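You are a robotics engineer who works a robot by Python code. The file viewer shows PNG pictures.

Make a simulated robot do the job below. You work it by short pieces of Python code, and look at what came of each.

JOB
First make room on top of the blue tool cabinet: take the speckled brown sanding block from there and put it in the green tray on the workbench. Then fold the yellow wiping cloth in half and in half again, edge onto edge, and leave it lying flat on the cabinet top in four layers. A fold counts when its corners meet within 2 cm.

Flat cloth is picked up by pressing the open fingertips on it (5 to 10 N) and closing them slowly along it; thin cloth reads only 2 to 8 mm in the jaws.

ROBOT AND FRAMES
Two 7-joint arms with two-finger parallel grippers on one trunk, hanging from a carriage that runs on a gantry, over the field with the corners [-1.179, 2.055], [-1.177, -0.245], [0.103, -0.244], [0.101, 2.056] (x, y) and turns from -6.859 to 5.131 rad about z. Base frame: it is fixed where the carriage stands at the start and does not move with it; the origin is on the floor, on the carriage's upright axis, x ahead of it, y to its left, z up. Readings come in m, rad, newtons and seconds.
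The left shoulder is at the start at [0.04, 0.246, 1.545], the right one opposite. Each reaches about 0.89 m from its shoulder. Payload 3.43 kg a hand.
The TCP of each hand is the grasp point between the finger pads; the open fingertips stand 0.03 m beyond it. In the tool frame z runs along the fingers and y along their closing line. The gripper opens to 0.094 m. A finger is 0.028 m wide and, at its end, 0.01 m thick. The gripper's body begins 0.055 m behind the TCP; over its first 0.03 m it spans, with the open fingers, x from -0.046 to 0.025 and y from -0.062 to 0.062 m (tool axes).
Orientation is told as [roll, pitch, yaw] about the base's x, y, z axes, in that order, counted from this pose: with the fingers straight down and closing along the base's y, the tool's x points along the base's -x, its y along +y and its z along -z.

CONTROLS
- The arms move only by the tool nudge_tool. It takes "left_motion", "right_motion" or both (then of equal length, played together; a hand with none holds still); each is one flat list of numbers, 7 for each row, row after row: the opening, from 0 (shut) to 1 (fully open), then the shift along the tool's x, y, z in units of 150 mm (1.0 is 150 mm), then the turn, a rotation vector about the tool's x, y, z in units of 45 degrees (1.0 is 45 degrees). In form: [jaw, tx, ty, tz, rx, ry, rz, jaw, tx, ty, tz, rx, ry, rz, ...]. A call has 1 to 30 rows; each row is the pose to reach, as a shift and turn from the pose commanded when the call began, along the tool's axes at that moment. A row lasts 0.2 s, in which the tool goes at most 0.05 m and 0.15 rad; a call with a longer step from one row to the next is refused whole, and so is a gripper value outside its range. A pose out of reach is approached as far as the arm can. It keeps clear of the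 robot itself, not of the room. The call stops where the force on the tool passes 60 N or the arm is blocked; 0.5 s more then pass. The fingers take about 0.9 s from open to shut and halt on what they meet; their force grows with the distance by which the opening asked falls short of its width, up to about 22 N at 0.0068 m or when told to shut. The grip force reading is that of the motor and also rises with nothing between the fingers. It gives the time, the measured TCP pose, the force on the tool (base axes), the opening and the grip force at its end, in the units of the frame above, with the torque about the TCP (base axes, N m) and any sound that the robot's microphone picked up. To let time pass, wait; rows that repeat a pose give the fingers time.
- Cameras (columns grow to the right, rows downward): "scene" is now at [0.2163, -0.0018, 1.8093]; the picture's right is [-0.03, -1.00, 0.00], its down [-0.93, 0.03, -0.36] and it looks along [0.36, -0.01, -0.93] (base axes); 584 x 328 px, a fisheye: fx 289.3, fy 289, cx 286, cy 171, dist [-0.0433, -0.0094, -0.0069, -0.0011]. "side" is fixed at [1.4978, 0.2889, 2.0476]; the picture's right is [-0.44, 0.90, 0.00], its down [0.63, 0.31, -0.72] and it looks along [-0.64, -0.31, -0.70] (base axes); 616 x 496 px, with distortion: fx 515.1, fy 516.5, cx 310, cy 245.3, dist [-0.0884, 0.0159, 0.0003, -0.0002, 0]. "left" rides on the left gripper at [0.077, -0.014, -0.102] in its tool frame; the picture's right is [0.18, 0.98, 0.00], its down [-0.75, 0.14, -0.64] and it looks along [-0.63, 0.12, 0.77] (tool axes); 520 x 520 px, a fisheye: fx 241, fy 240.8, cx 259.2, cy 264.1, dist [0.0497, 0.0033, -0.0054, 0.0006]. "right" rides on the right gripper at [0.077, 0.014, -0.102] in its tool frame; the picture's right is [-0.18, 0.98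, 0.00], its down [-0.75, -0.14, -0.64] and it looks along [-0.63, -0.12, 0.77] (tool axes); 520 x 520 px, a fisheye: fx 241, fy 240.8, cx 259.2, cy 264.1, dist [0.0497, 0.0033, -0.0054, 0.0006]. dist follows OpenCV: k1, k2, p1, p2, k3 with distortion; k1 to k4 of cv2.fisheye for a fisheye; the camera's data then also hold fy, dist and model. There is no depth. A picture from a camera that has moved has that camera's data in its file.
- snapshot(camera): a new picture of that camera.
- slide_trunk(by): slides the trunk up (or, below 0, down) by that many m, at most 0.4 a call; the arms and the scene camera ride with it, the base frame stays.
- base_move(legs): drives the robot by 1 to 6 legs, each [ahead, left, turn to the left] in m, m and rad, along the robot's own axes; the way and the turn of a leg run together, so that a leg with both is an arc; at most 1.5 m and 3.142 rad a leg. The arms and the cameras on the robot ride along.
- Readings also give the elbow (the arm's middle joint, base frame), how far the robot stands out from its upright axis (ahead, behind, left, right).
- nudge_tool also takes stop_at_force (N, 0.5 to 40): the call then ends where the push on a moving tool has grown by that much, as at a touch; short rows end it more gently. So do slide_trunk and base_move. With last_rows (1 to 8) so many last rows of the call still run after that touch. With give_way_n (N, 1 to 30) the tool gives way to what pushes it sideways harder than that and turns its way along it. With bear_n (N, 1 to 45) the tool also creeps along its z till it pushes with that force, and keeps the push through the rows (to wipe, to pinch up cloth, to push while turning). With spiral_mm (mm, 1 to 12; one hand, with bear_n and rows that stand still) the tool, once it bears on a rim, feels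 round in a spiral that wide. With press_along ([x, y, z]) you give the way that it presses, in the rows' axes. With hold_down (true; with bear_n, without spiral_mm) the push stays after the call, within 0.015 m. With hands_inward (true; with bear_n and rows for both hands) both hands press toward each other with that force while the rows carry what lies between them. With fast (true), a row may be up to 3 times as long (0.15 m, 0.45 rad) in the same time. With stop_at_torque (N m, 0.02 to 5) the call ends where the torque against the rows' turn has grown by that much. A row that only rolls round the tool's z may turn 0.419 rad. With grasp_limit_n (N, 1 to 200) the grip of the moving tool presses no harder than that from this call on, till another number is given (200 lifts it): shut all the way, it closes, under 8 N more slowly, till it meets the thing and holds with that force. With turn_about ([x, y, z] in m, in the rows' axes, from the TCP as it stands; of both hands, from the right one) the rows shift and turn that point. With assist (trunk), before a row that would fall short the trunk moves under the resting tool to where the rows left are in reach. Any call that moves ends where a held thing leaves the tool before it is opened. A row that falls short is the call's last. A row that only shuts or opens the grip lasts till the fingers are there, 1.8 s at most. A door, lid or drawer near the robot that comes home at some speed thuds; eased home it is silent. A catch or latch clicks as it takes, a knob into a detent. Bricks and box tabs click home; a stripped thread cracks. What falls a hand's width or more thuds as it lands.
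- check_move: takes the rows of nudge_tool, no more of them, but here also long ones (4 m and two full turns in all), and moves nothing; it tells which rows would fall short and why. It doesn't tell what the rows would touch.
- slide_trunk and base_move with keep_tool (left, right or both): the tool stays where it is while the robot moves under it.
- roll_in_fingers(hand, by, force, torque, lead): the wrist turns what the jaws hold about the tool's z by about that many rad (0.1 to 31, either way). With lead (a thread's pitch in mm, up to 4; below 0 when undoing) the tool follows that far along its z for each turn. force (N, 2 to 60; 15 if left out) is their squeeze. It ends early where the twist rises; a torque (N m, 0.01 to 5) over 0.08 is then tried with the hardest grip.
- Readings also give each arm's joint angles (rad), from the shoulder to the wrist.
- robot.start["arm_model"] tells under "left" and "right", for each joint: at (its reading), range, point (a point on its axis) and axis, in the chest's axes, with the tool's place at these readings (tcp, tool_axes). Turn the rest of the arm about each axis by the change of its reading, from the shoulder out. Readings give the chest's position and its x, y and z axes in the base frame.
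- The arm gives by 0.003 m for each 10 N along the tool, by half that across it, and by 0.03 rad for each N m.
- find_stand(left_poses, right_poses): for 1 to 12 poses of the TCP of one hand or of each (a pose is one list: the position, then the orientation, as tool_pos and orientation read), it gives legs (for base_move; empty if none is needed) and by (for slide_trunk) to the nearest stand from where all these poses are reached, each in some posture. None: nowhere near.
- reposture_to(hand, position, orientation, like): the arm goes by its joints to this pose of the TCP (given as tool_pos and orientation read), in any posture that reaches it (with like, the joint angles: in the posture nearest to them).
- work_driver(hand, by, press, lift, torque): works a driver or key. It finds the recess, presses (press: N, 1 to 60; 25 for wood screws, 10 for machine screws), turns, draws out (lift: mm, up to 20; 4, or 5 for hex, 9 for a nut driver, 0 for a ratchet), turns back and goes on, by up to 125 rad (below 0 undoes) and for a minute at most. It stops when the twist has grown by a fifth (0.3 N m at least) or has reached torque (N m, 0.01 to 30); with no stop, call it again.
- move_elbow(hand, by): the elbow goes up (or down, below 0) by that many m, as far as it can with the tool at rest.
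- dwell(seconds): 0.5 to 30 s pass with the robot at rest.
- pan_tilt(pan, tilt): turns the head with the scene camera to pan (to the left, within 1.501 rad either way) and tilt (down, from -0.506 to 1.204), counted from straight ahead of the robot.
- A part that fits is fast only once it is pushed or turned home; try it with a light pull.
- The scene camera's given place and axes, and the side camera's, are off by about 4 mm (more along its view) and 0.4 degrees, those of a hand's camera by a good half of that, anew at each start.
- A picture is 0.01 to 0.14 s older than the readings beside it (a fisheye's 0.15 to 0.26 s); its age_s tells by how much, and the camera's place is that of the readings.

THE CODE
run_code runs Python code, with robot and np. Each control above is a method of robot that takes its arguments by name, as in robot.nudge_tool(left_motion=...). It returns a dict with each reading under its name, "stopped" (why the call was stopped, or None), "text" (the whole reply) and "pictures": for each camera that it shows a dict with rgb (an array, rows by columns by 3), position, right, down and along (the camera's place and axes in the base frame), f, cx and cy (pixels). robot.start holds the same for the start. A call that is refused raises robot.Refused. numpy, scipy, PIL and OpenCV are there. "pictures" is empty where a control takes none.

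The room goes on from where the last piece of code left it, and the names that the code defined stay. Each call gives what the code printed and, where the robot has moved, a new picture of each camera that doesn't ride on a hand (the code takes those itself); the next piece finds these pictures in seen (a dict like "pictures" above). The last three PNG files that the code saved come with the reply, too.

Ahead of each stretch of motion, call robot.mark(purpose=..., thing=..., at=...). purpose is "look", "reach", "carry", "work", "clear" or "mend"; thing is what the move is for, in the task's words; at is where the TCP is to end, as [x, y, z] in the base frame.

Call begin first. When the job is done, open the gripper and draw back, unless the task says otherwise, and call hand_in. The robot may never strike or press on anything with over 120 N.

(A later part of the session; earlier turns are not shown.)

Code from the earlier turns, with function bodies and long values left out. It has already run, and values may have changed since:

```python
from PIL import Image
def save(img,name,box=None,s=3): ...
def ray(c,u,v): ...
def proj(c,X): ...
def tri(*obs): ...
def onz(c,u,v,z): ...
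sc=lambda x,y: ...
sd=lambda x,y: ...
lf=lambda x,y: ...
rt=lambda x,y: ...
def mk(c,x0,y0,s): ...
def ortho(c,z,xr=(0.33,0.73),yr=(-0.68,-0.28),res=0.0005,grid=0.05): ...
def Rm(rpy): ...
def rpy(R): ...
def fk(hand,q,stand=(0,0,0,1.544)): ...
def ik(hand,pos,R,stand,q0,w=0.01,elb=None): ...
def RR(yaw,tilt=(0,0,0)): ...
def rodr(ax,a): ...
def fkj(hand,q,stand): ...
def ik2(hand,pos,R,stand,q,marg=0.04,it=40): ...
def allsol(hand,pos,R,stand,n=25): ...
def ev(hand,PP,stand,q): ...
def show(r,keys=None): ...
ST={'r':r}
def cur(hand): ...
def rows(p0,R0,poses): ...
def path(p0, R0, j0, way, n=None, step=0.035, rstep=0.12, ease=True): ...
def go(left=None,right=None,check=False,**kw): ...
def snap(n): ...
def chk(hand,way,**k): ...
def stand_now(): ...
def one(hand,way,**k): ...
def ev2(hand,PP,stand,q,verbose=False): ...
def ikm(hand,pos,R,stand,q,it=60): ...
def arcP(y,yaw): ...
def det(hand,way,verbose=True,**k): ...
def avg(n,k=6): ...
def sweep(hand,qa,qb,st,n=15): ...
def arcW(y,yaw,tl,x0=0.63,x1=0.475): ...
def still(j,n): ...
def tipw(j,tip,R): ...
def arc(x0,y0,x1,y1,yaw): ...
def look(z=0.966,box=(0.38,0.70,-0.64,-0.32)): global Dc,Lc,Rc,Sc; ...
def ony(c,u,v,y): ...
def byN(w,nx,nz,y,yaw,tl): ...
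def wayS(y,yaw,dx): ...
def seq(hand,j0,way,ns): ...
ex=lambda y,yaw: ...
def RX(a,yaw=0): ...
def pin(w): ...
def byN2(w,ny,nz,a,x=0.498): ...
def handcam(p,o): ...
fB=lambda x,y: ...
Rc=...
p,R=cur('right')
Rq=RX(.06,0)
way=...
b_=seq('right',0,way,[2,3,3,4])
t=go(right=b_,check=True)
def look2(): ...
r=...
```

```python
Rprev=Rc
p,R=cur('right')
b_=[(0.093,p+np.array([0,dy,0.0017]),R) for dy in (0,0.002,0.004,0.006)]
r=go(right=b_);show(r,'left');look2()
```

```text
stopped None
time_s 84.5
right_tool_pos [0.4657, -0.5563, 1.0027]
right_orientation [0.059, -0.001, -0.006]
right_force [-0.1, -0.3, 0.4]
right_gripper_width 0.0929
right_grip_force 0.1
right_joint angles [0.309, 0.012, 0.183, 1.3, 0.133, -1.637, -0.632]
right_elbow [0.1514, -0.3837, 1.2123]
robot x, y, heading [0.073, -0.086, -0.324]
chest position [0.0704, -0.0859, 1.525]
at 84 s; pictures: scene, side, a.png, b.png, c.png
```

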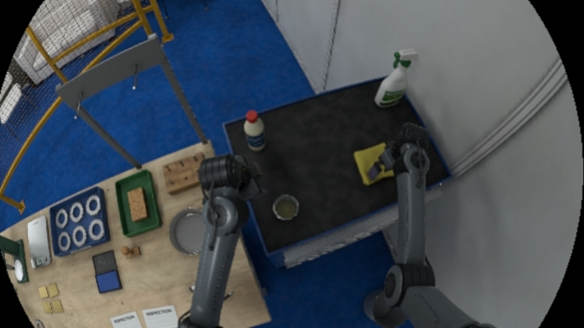

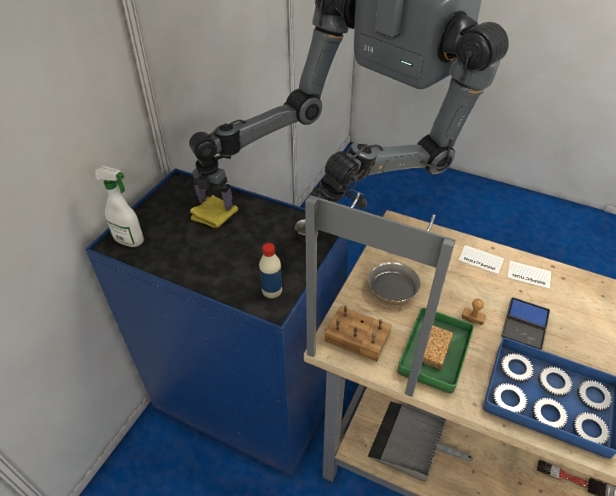

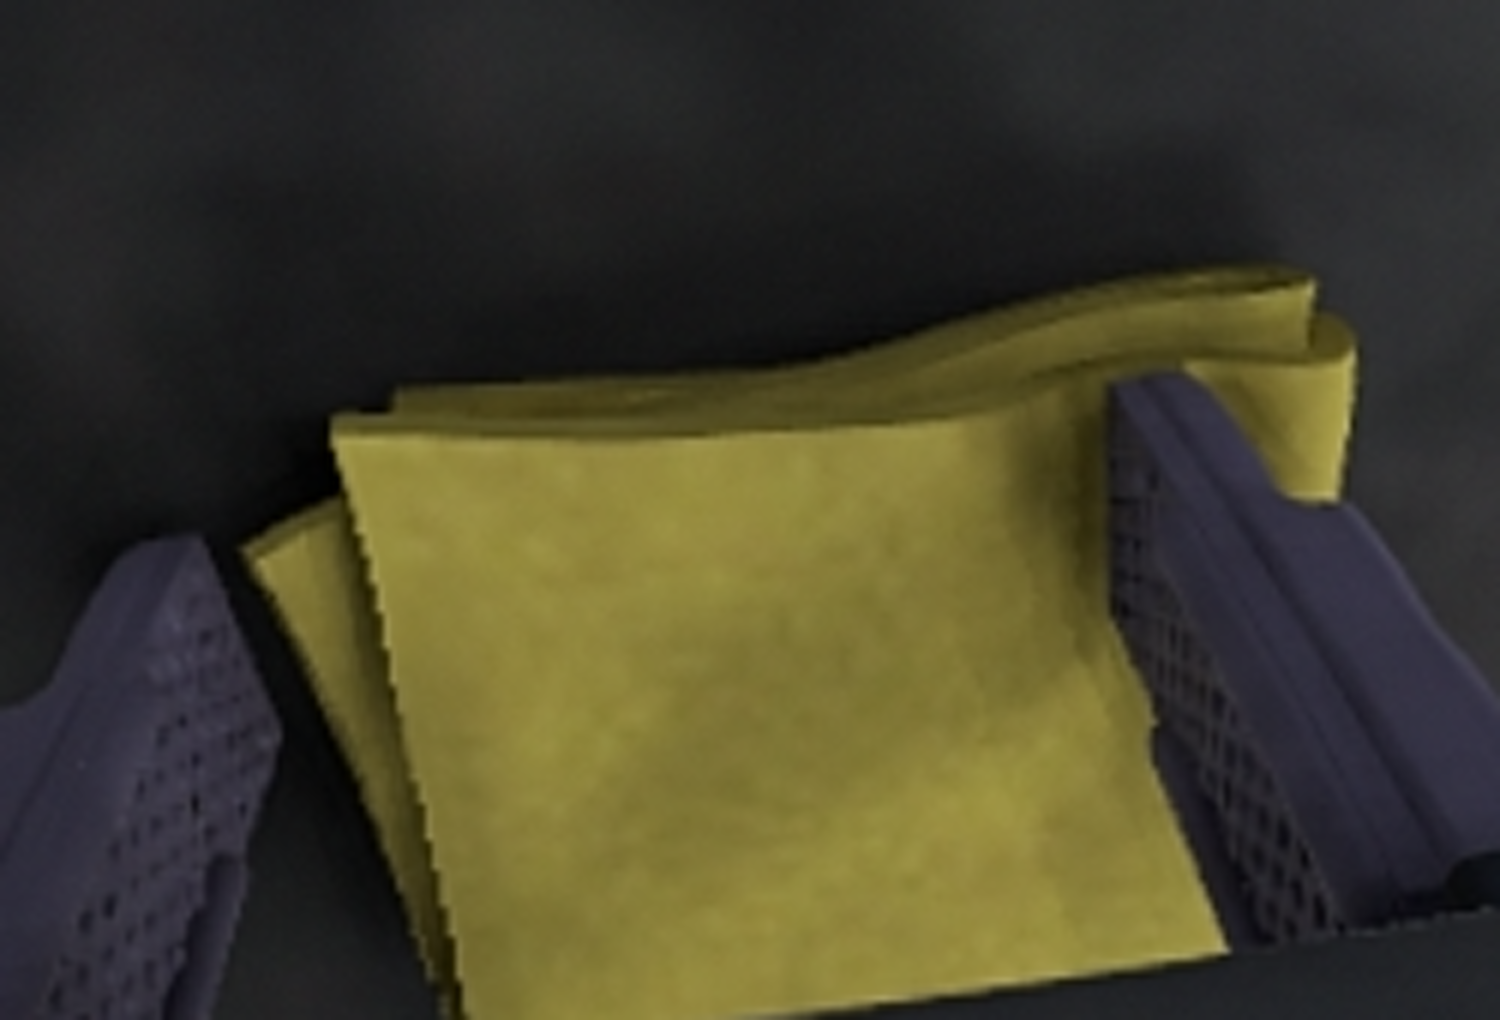

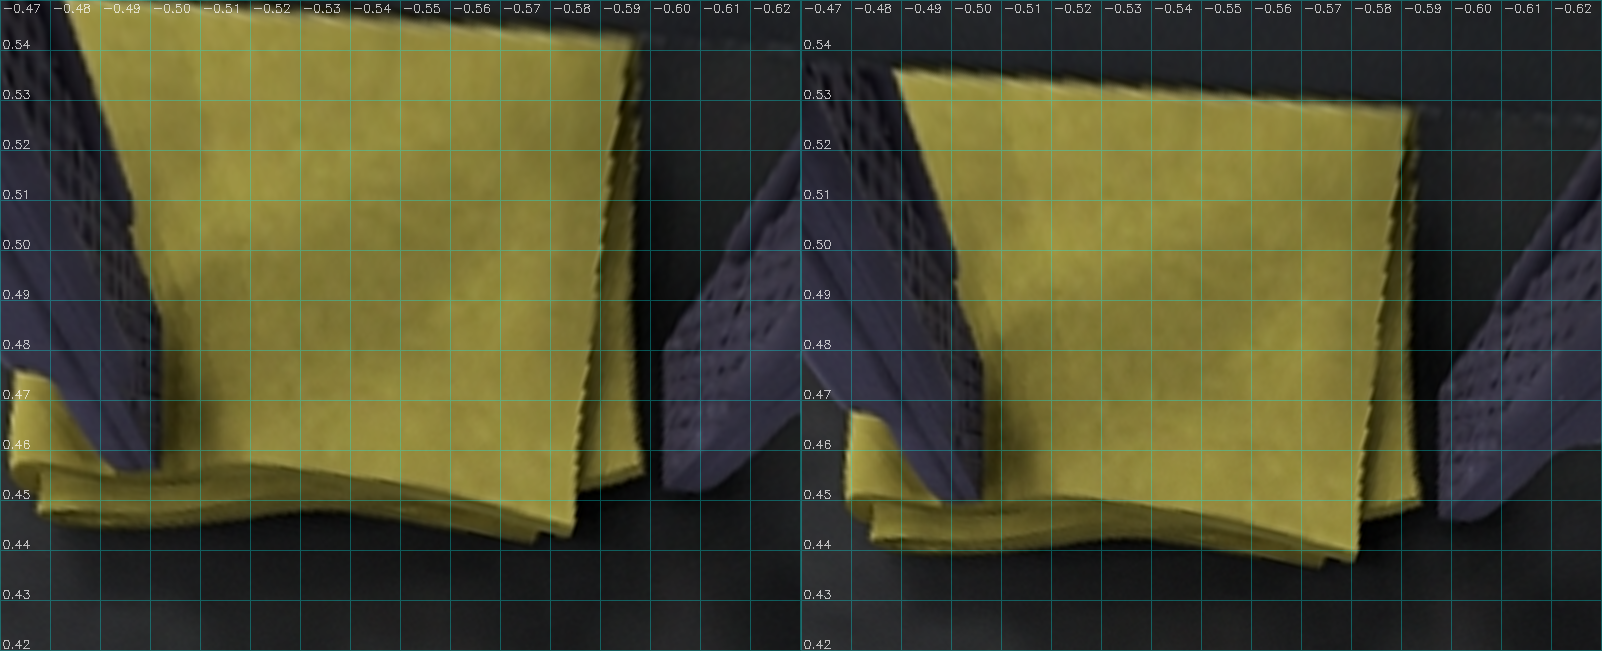

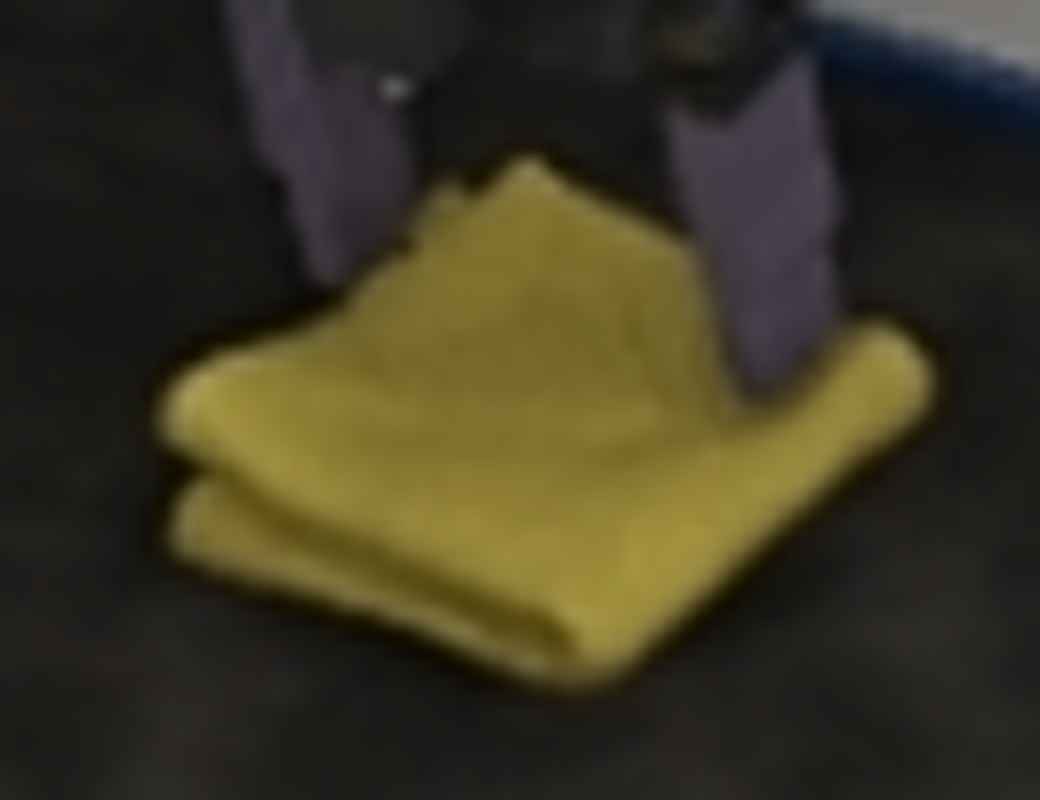

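```python
Rprev=Rc
p,R=cur('right')
b_=[(0.089,p+np.array([0,dy,0.0032]),R) for dy in (0.002,0.002,0.004,0.006)]
r=go(right=b_);show(r,'left');look2()
```

```text
stopped None
time_s 85.5
right_tool_pos [0.465, -0.549, 1.0059]
right_orientation [0.059, -0.001, -0.006]
right_force [-0.9, -0.2, 0.6]
right_gripper_width 0.0892
right_grip_force 0.2
right_joint angles [0.298, 0.009, 0.173, 1.321, 0.136, -1.648, -0.623]
right_elbow [0.1524, -0.3803, 1.2109]
robot x, y, heading [0.073, -0.086, -0.324]
chest position [0.0705, -0.0859, 1.525]
at 86 s; pictures: scene, side, a.png, b.png, c.png
```

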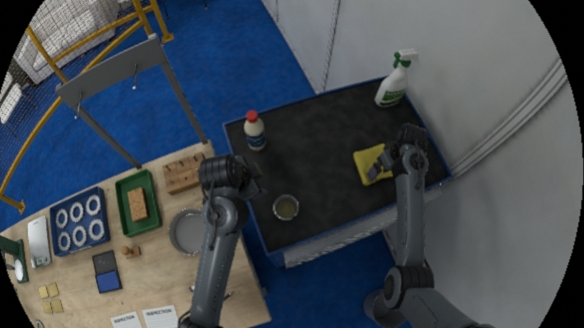

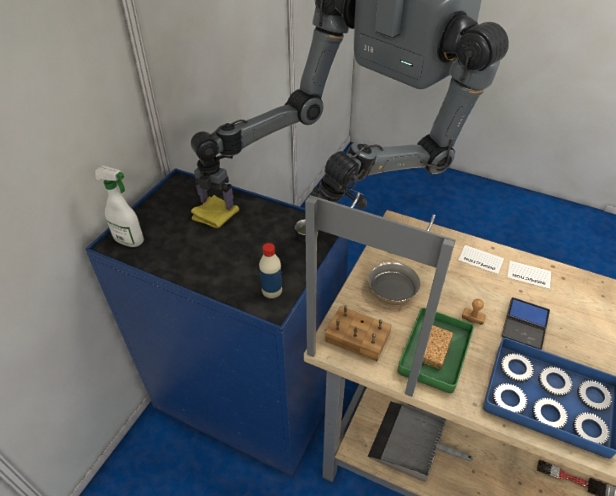

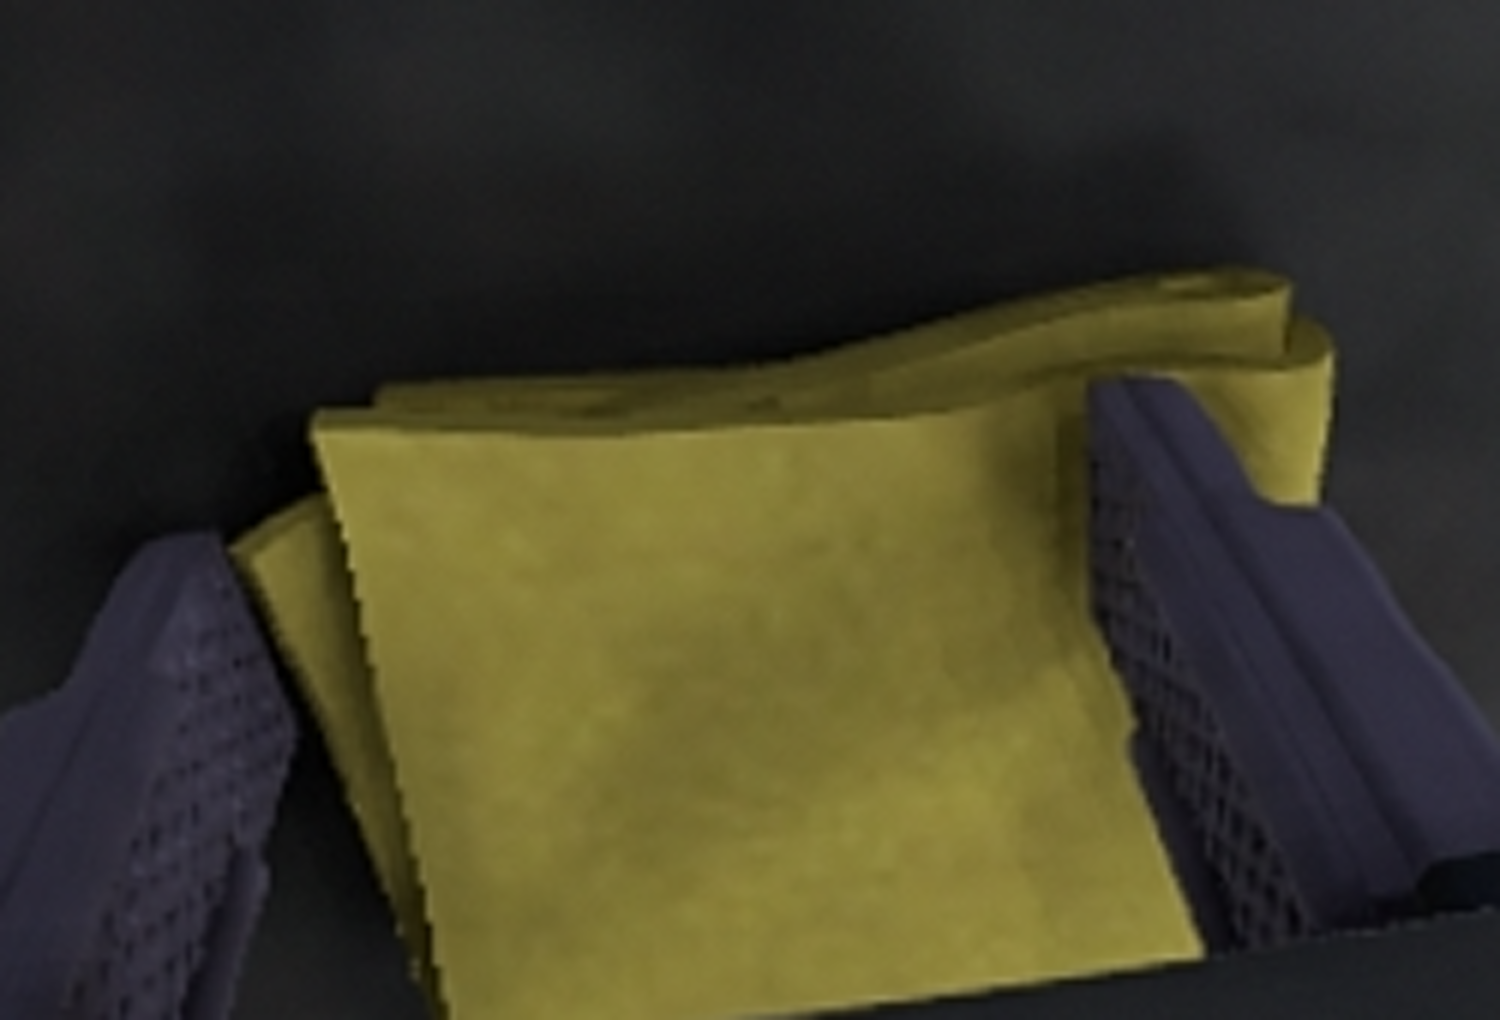

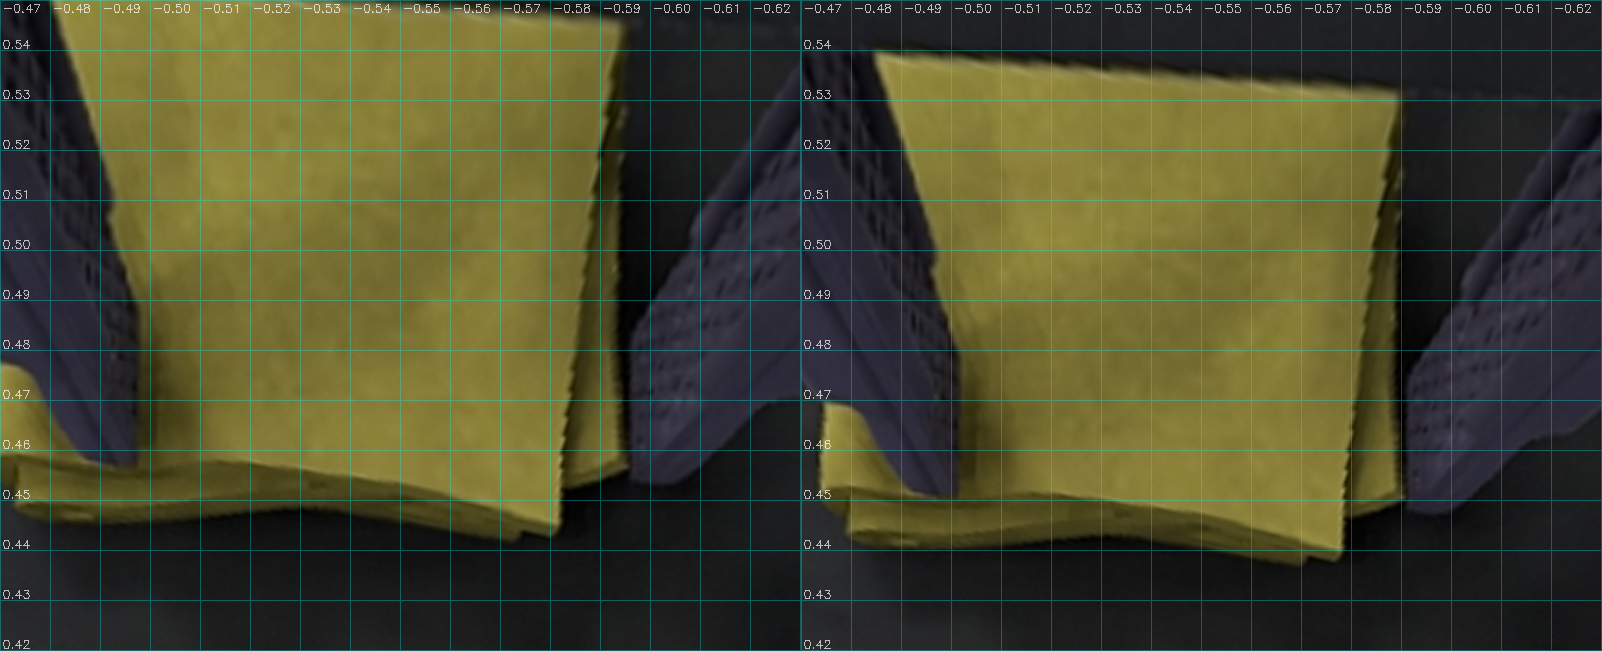

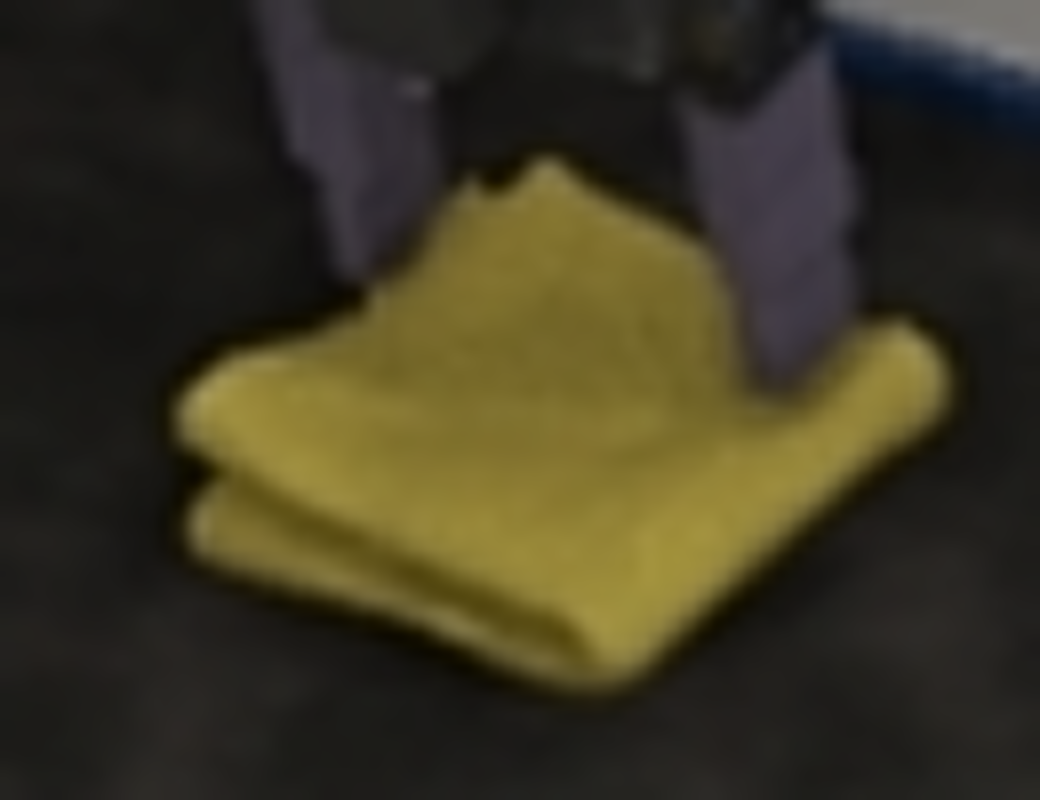

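```python
Rold=Rc
robot.mark(purpose='clear',thing='yellow wiping cloth',at=[0.485,-0.575,1.045])
p,R=cur('right')
way=[(0.094,p+[0,-0.003,0.016],R),(0.094,np.array([0.485,-0.578,1.045]),RX(.06))]
b_=seq('right',.089,way,[2,3])
r=go(right=b_);show(r,'left');look2()
Rc=avg('right',4)
save(Rc['rgb'],'a.png',(205,125,285,195),18)
save(Dc['rgb'],'c.png',(180,185,245,235),20)
save(Sc['rgb'],'b.png',(345,130,410,195),16)
```

```text
stopped None
time_s 87.0
right_tool_pos [0.4835, -0.5779, 1.0435]
right_orientation [0.06, 0.001, 0.004]
right_force [-0.6, 0.4, -0.6]
right_gripper_width 0.094
right_grip_force 0.0
right_joint angles [0.394, 0.042, 0.19, 1.286, 0.117, -1.714, -0.639]
right_elbow [0.1742, -0.4009, 1.2233]
robot x, y, heading [0.073, -0.086, -0.324]
chest position [0.0704, -0.0858, 1.525]
at 87 s; pictures: scene, side, a.png, c.png, b.png
```

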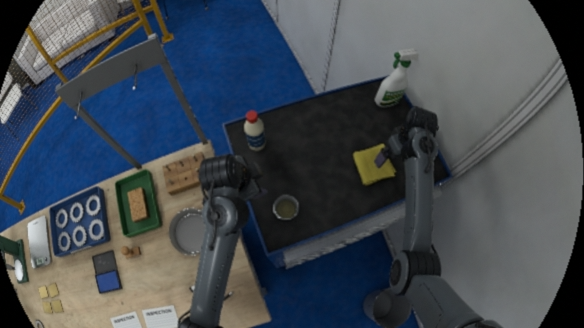

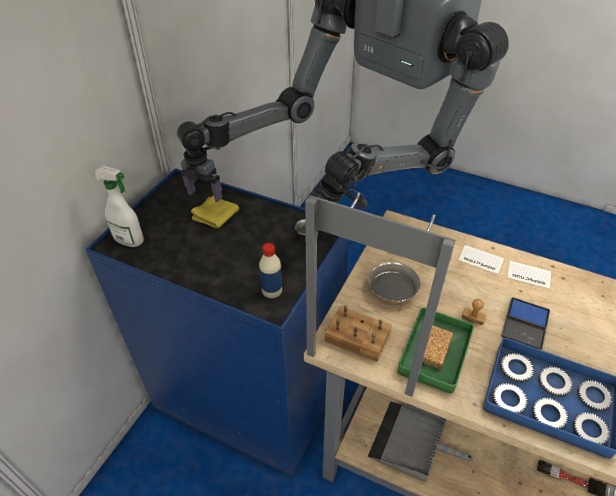

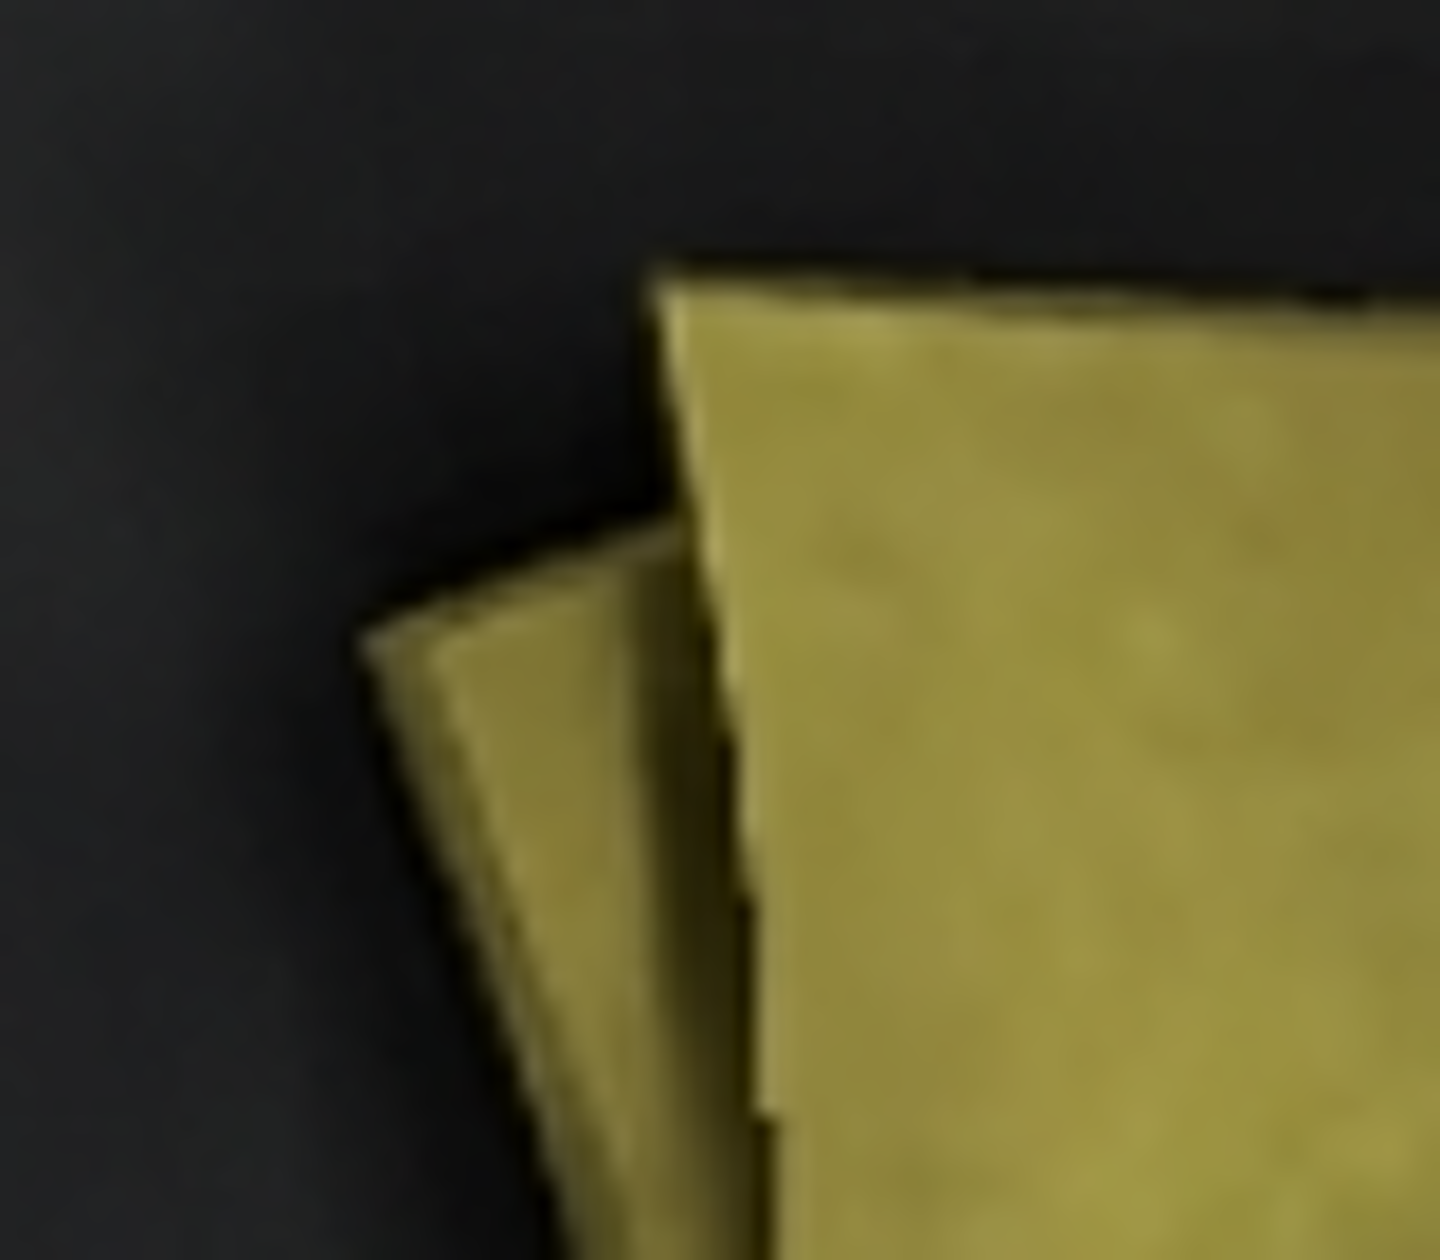

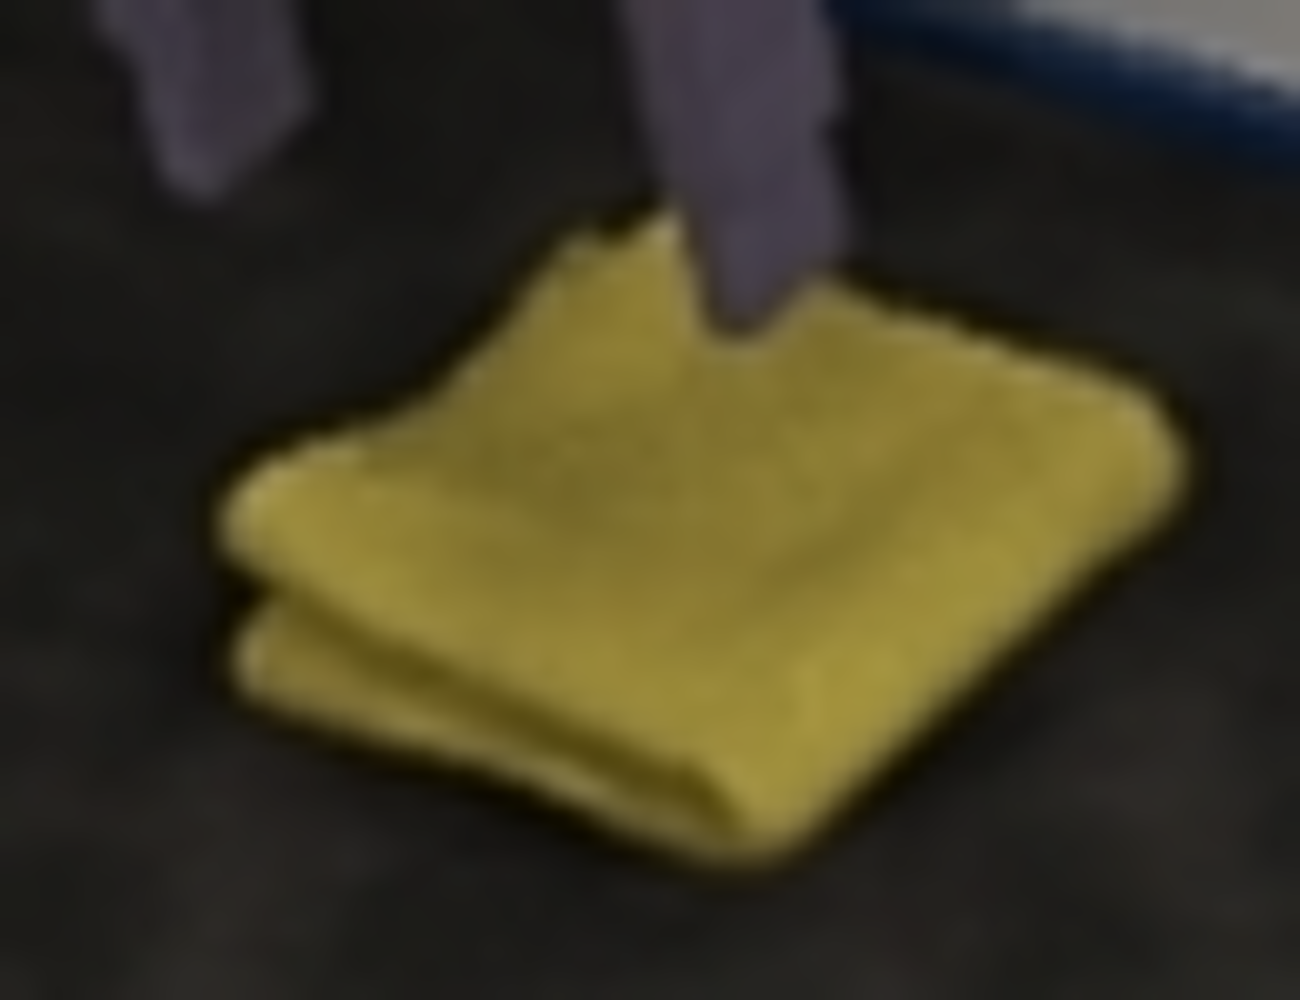

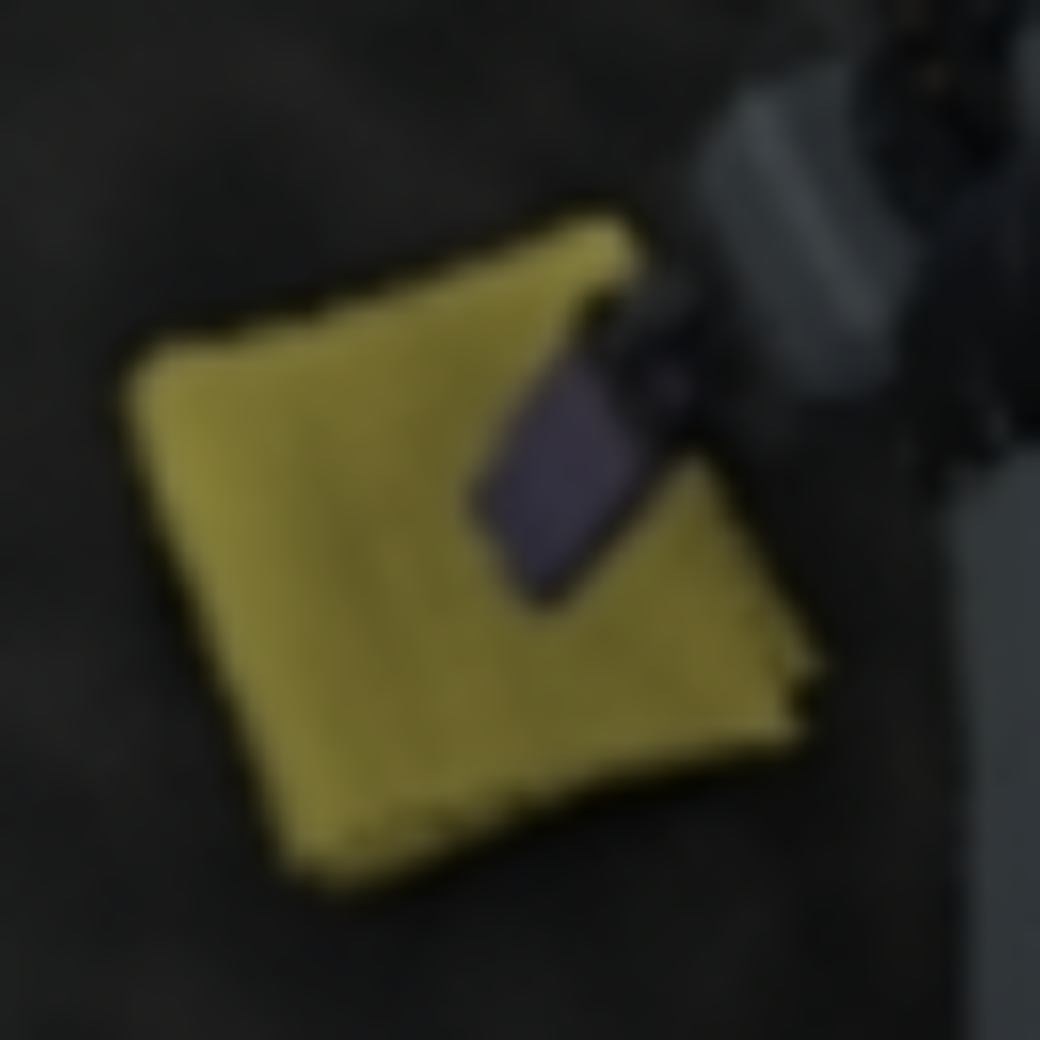

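```python
n_=mk(Rc,205,125,18);o_=mk(Rold,150,130,6);zs2=mk(Dc,180,185,20);ss=mk(Sc,345,130,16)
C1=onz(*o_(379,386),0.9605);print('C1 (bottom face on table)',C1)
print('C3 mid',tri(n_(398,645),o_(240,552)),tri(n_(398,645),o_(240,552),zs2(575,232),ss(818,662)))
print('C4 mid',tri(n_(655,278),o_(313,420)),tri(n_(655,278),o_(313,420),ss(802,742)))
for z in(0.972,0.976,0.98): print(z,'C3',onz(*n_(398,645),z),'C4',onz(*n_(655,278),z))
print('far top end',tri(zs2(222,530),ss(615,215)))
Image.fromarray(ortho(Rc,0.978,(0.42,0.58),(-0.62,-0.45),0.0002,0.01)).save('a.png')
save(Rold['rgb'],'b.png',(180,175,290,245),14)
```

```text
C1 (bottom face on table) [ 0.444 -0.574  0.961]
C3 mid (array([ 0.449, -0.589,  0.981]), [0.0008, 0.0008]) (array([ 0.45 , -0.592,  0.98 ]), [0.0022, 0.0026, 0.003, 0.0021])
C4 mid (array([ 0.437, -0.577,  0.982]), [0.0005, 0.0005]) (array([ 0.434, -0.576,  0.991]), [0.0012, 0.0017, 0.0012])
0.972 C3 [ 0.451 -0.591  0.972] C4 [ 0.438 -0.578  0.972]
0.976 C3 [ 0.45  -0.59   0.976] C4 [ 0.438 -0.577  0.976]
0.98 C3 [ 0.449 -0.59   0.98 ] C4 [ 0.437 -0.577  0.98 ]
far top end (array([ 0.548, -0.594,  0.991]), [0.0001, 0.0001])
at 87 s; pictures: a.png, b.png
```

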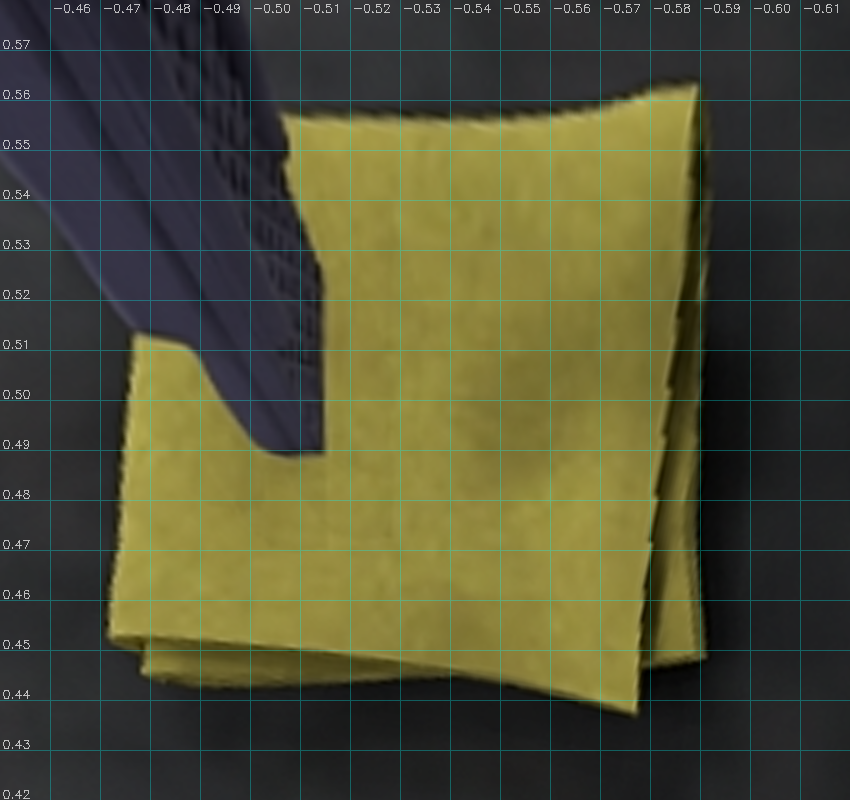

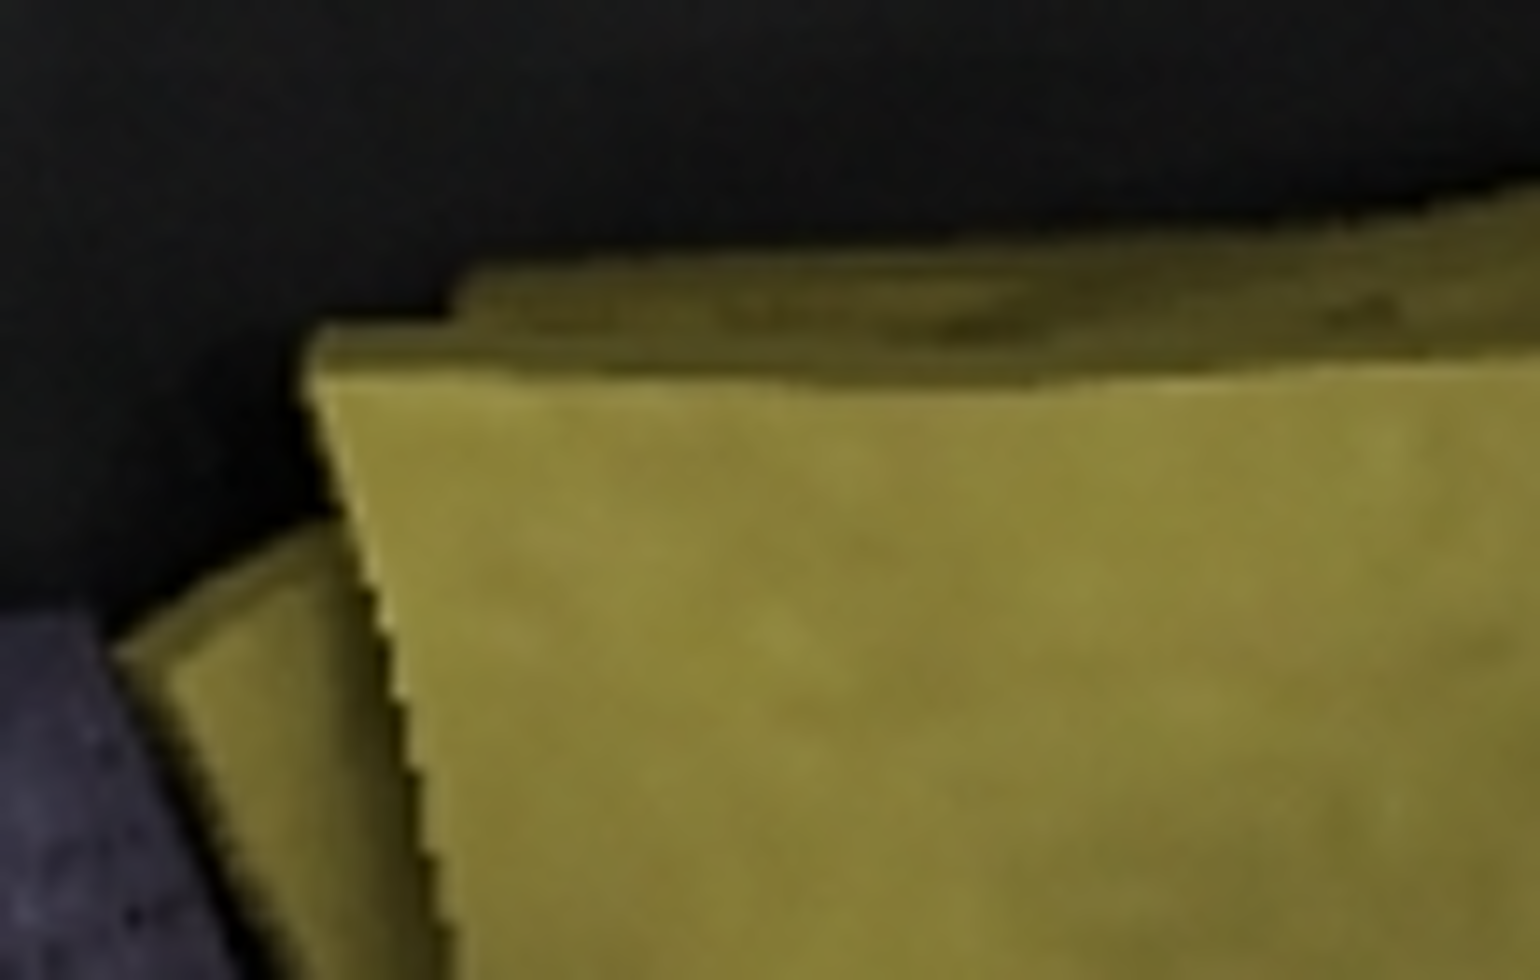

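```python
robot.mark(purpose='work',thing='yellow wiping cloth, pat flat',at=[0.541,-0.538,1.006])
Rq=RX(.04,0)
way=[tipw(0.072,[0.538,-0.54,1.012],Rq),tipw(0.072,[0.541,-0.537,1.002],Rq),tipw(0.072,[0.541,-0.537,0.982],Rq)]
b_=seq('right',.094,way,[3,1,3])
t=go(right=b_,check=True);print(t)
if 'every' in t:
    r=go(right=b_);show(r,'left')
    r=robot.nudge_tool(right_motion=still(.072,5),bear_n=9);ST['r']=r;show(r,'left');print(r['right_torque'])
    look(0.968,(0.36,0.68,-0.68,-0.36));save(Rc['rgb'],'a.png',(130,40,400,290),4.5);save(Dc['rgb'],'c.png',(180,185,245,235),16)
```

```text
every row is in reach
stopped None
time_s 88.7
right_tool_pos [0.5428, -0.5405, 1.0136]
right_orientation [0.039, 0.0, -0.003]
right_force [-0.5, 1.1, 0.3]
right_gripper_width 0.0718
right_grip_force 0.0
right_joint angles [0.525, 0.003, 0.086, 1.014, 0.14, -1.553, -0.539]
right_elbow [0.2161, -0.4023, 1.2489]
robot x, y, heading [0.073, -0.086, -0.324]
chest position [0.0705, -0.0858, 1.525]
stopped None
time_s 90.1
right_tool_pos [0.544, -0.5407, 1.0028]
right_orientation [0.037, 0.0, -0.003]
right_force [0.0, 0.3, 6.7]
right_gripper_width 0.0714
right_grip_force 0.0
right_joint angles [0.531, 0.002, 0.087, 0.976, 0.136, -1.518, -0.538]
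right_elbow [0.2186, -0.3989, 1.2467]
robot x, y, heading [0.073, -0.086, -0.324]
chest position [0.0707, -0.086, 1.5251]
[-0.11, 0.03, 0.0]
at 90 s; pictures: scene, side, b.png, a.png, c.png
```

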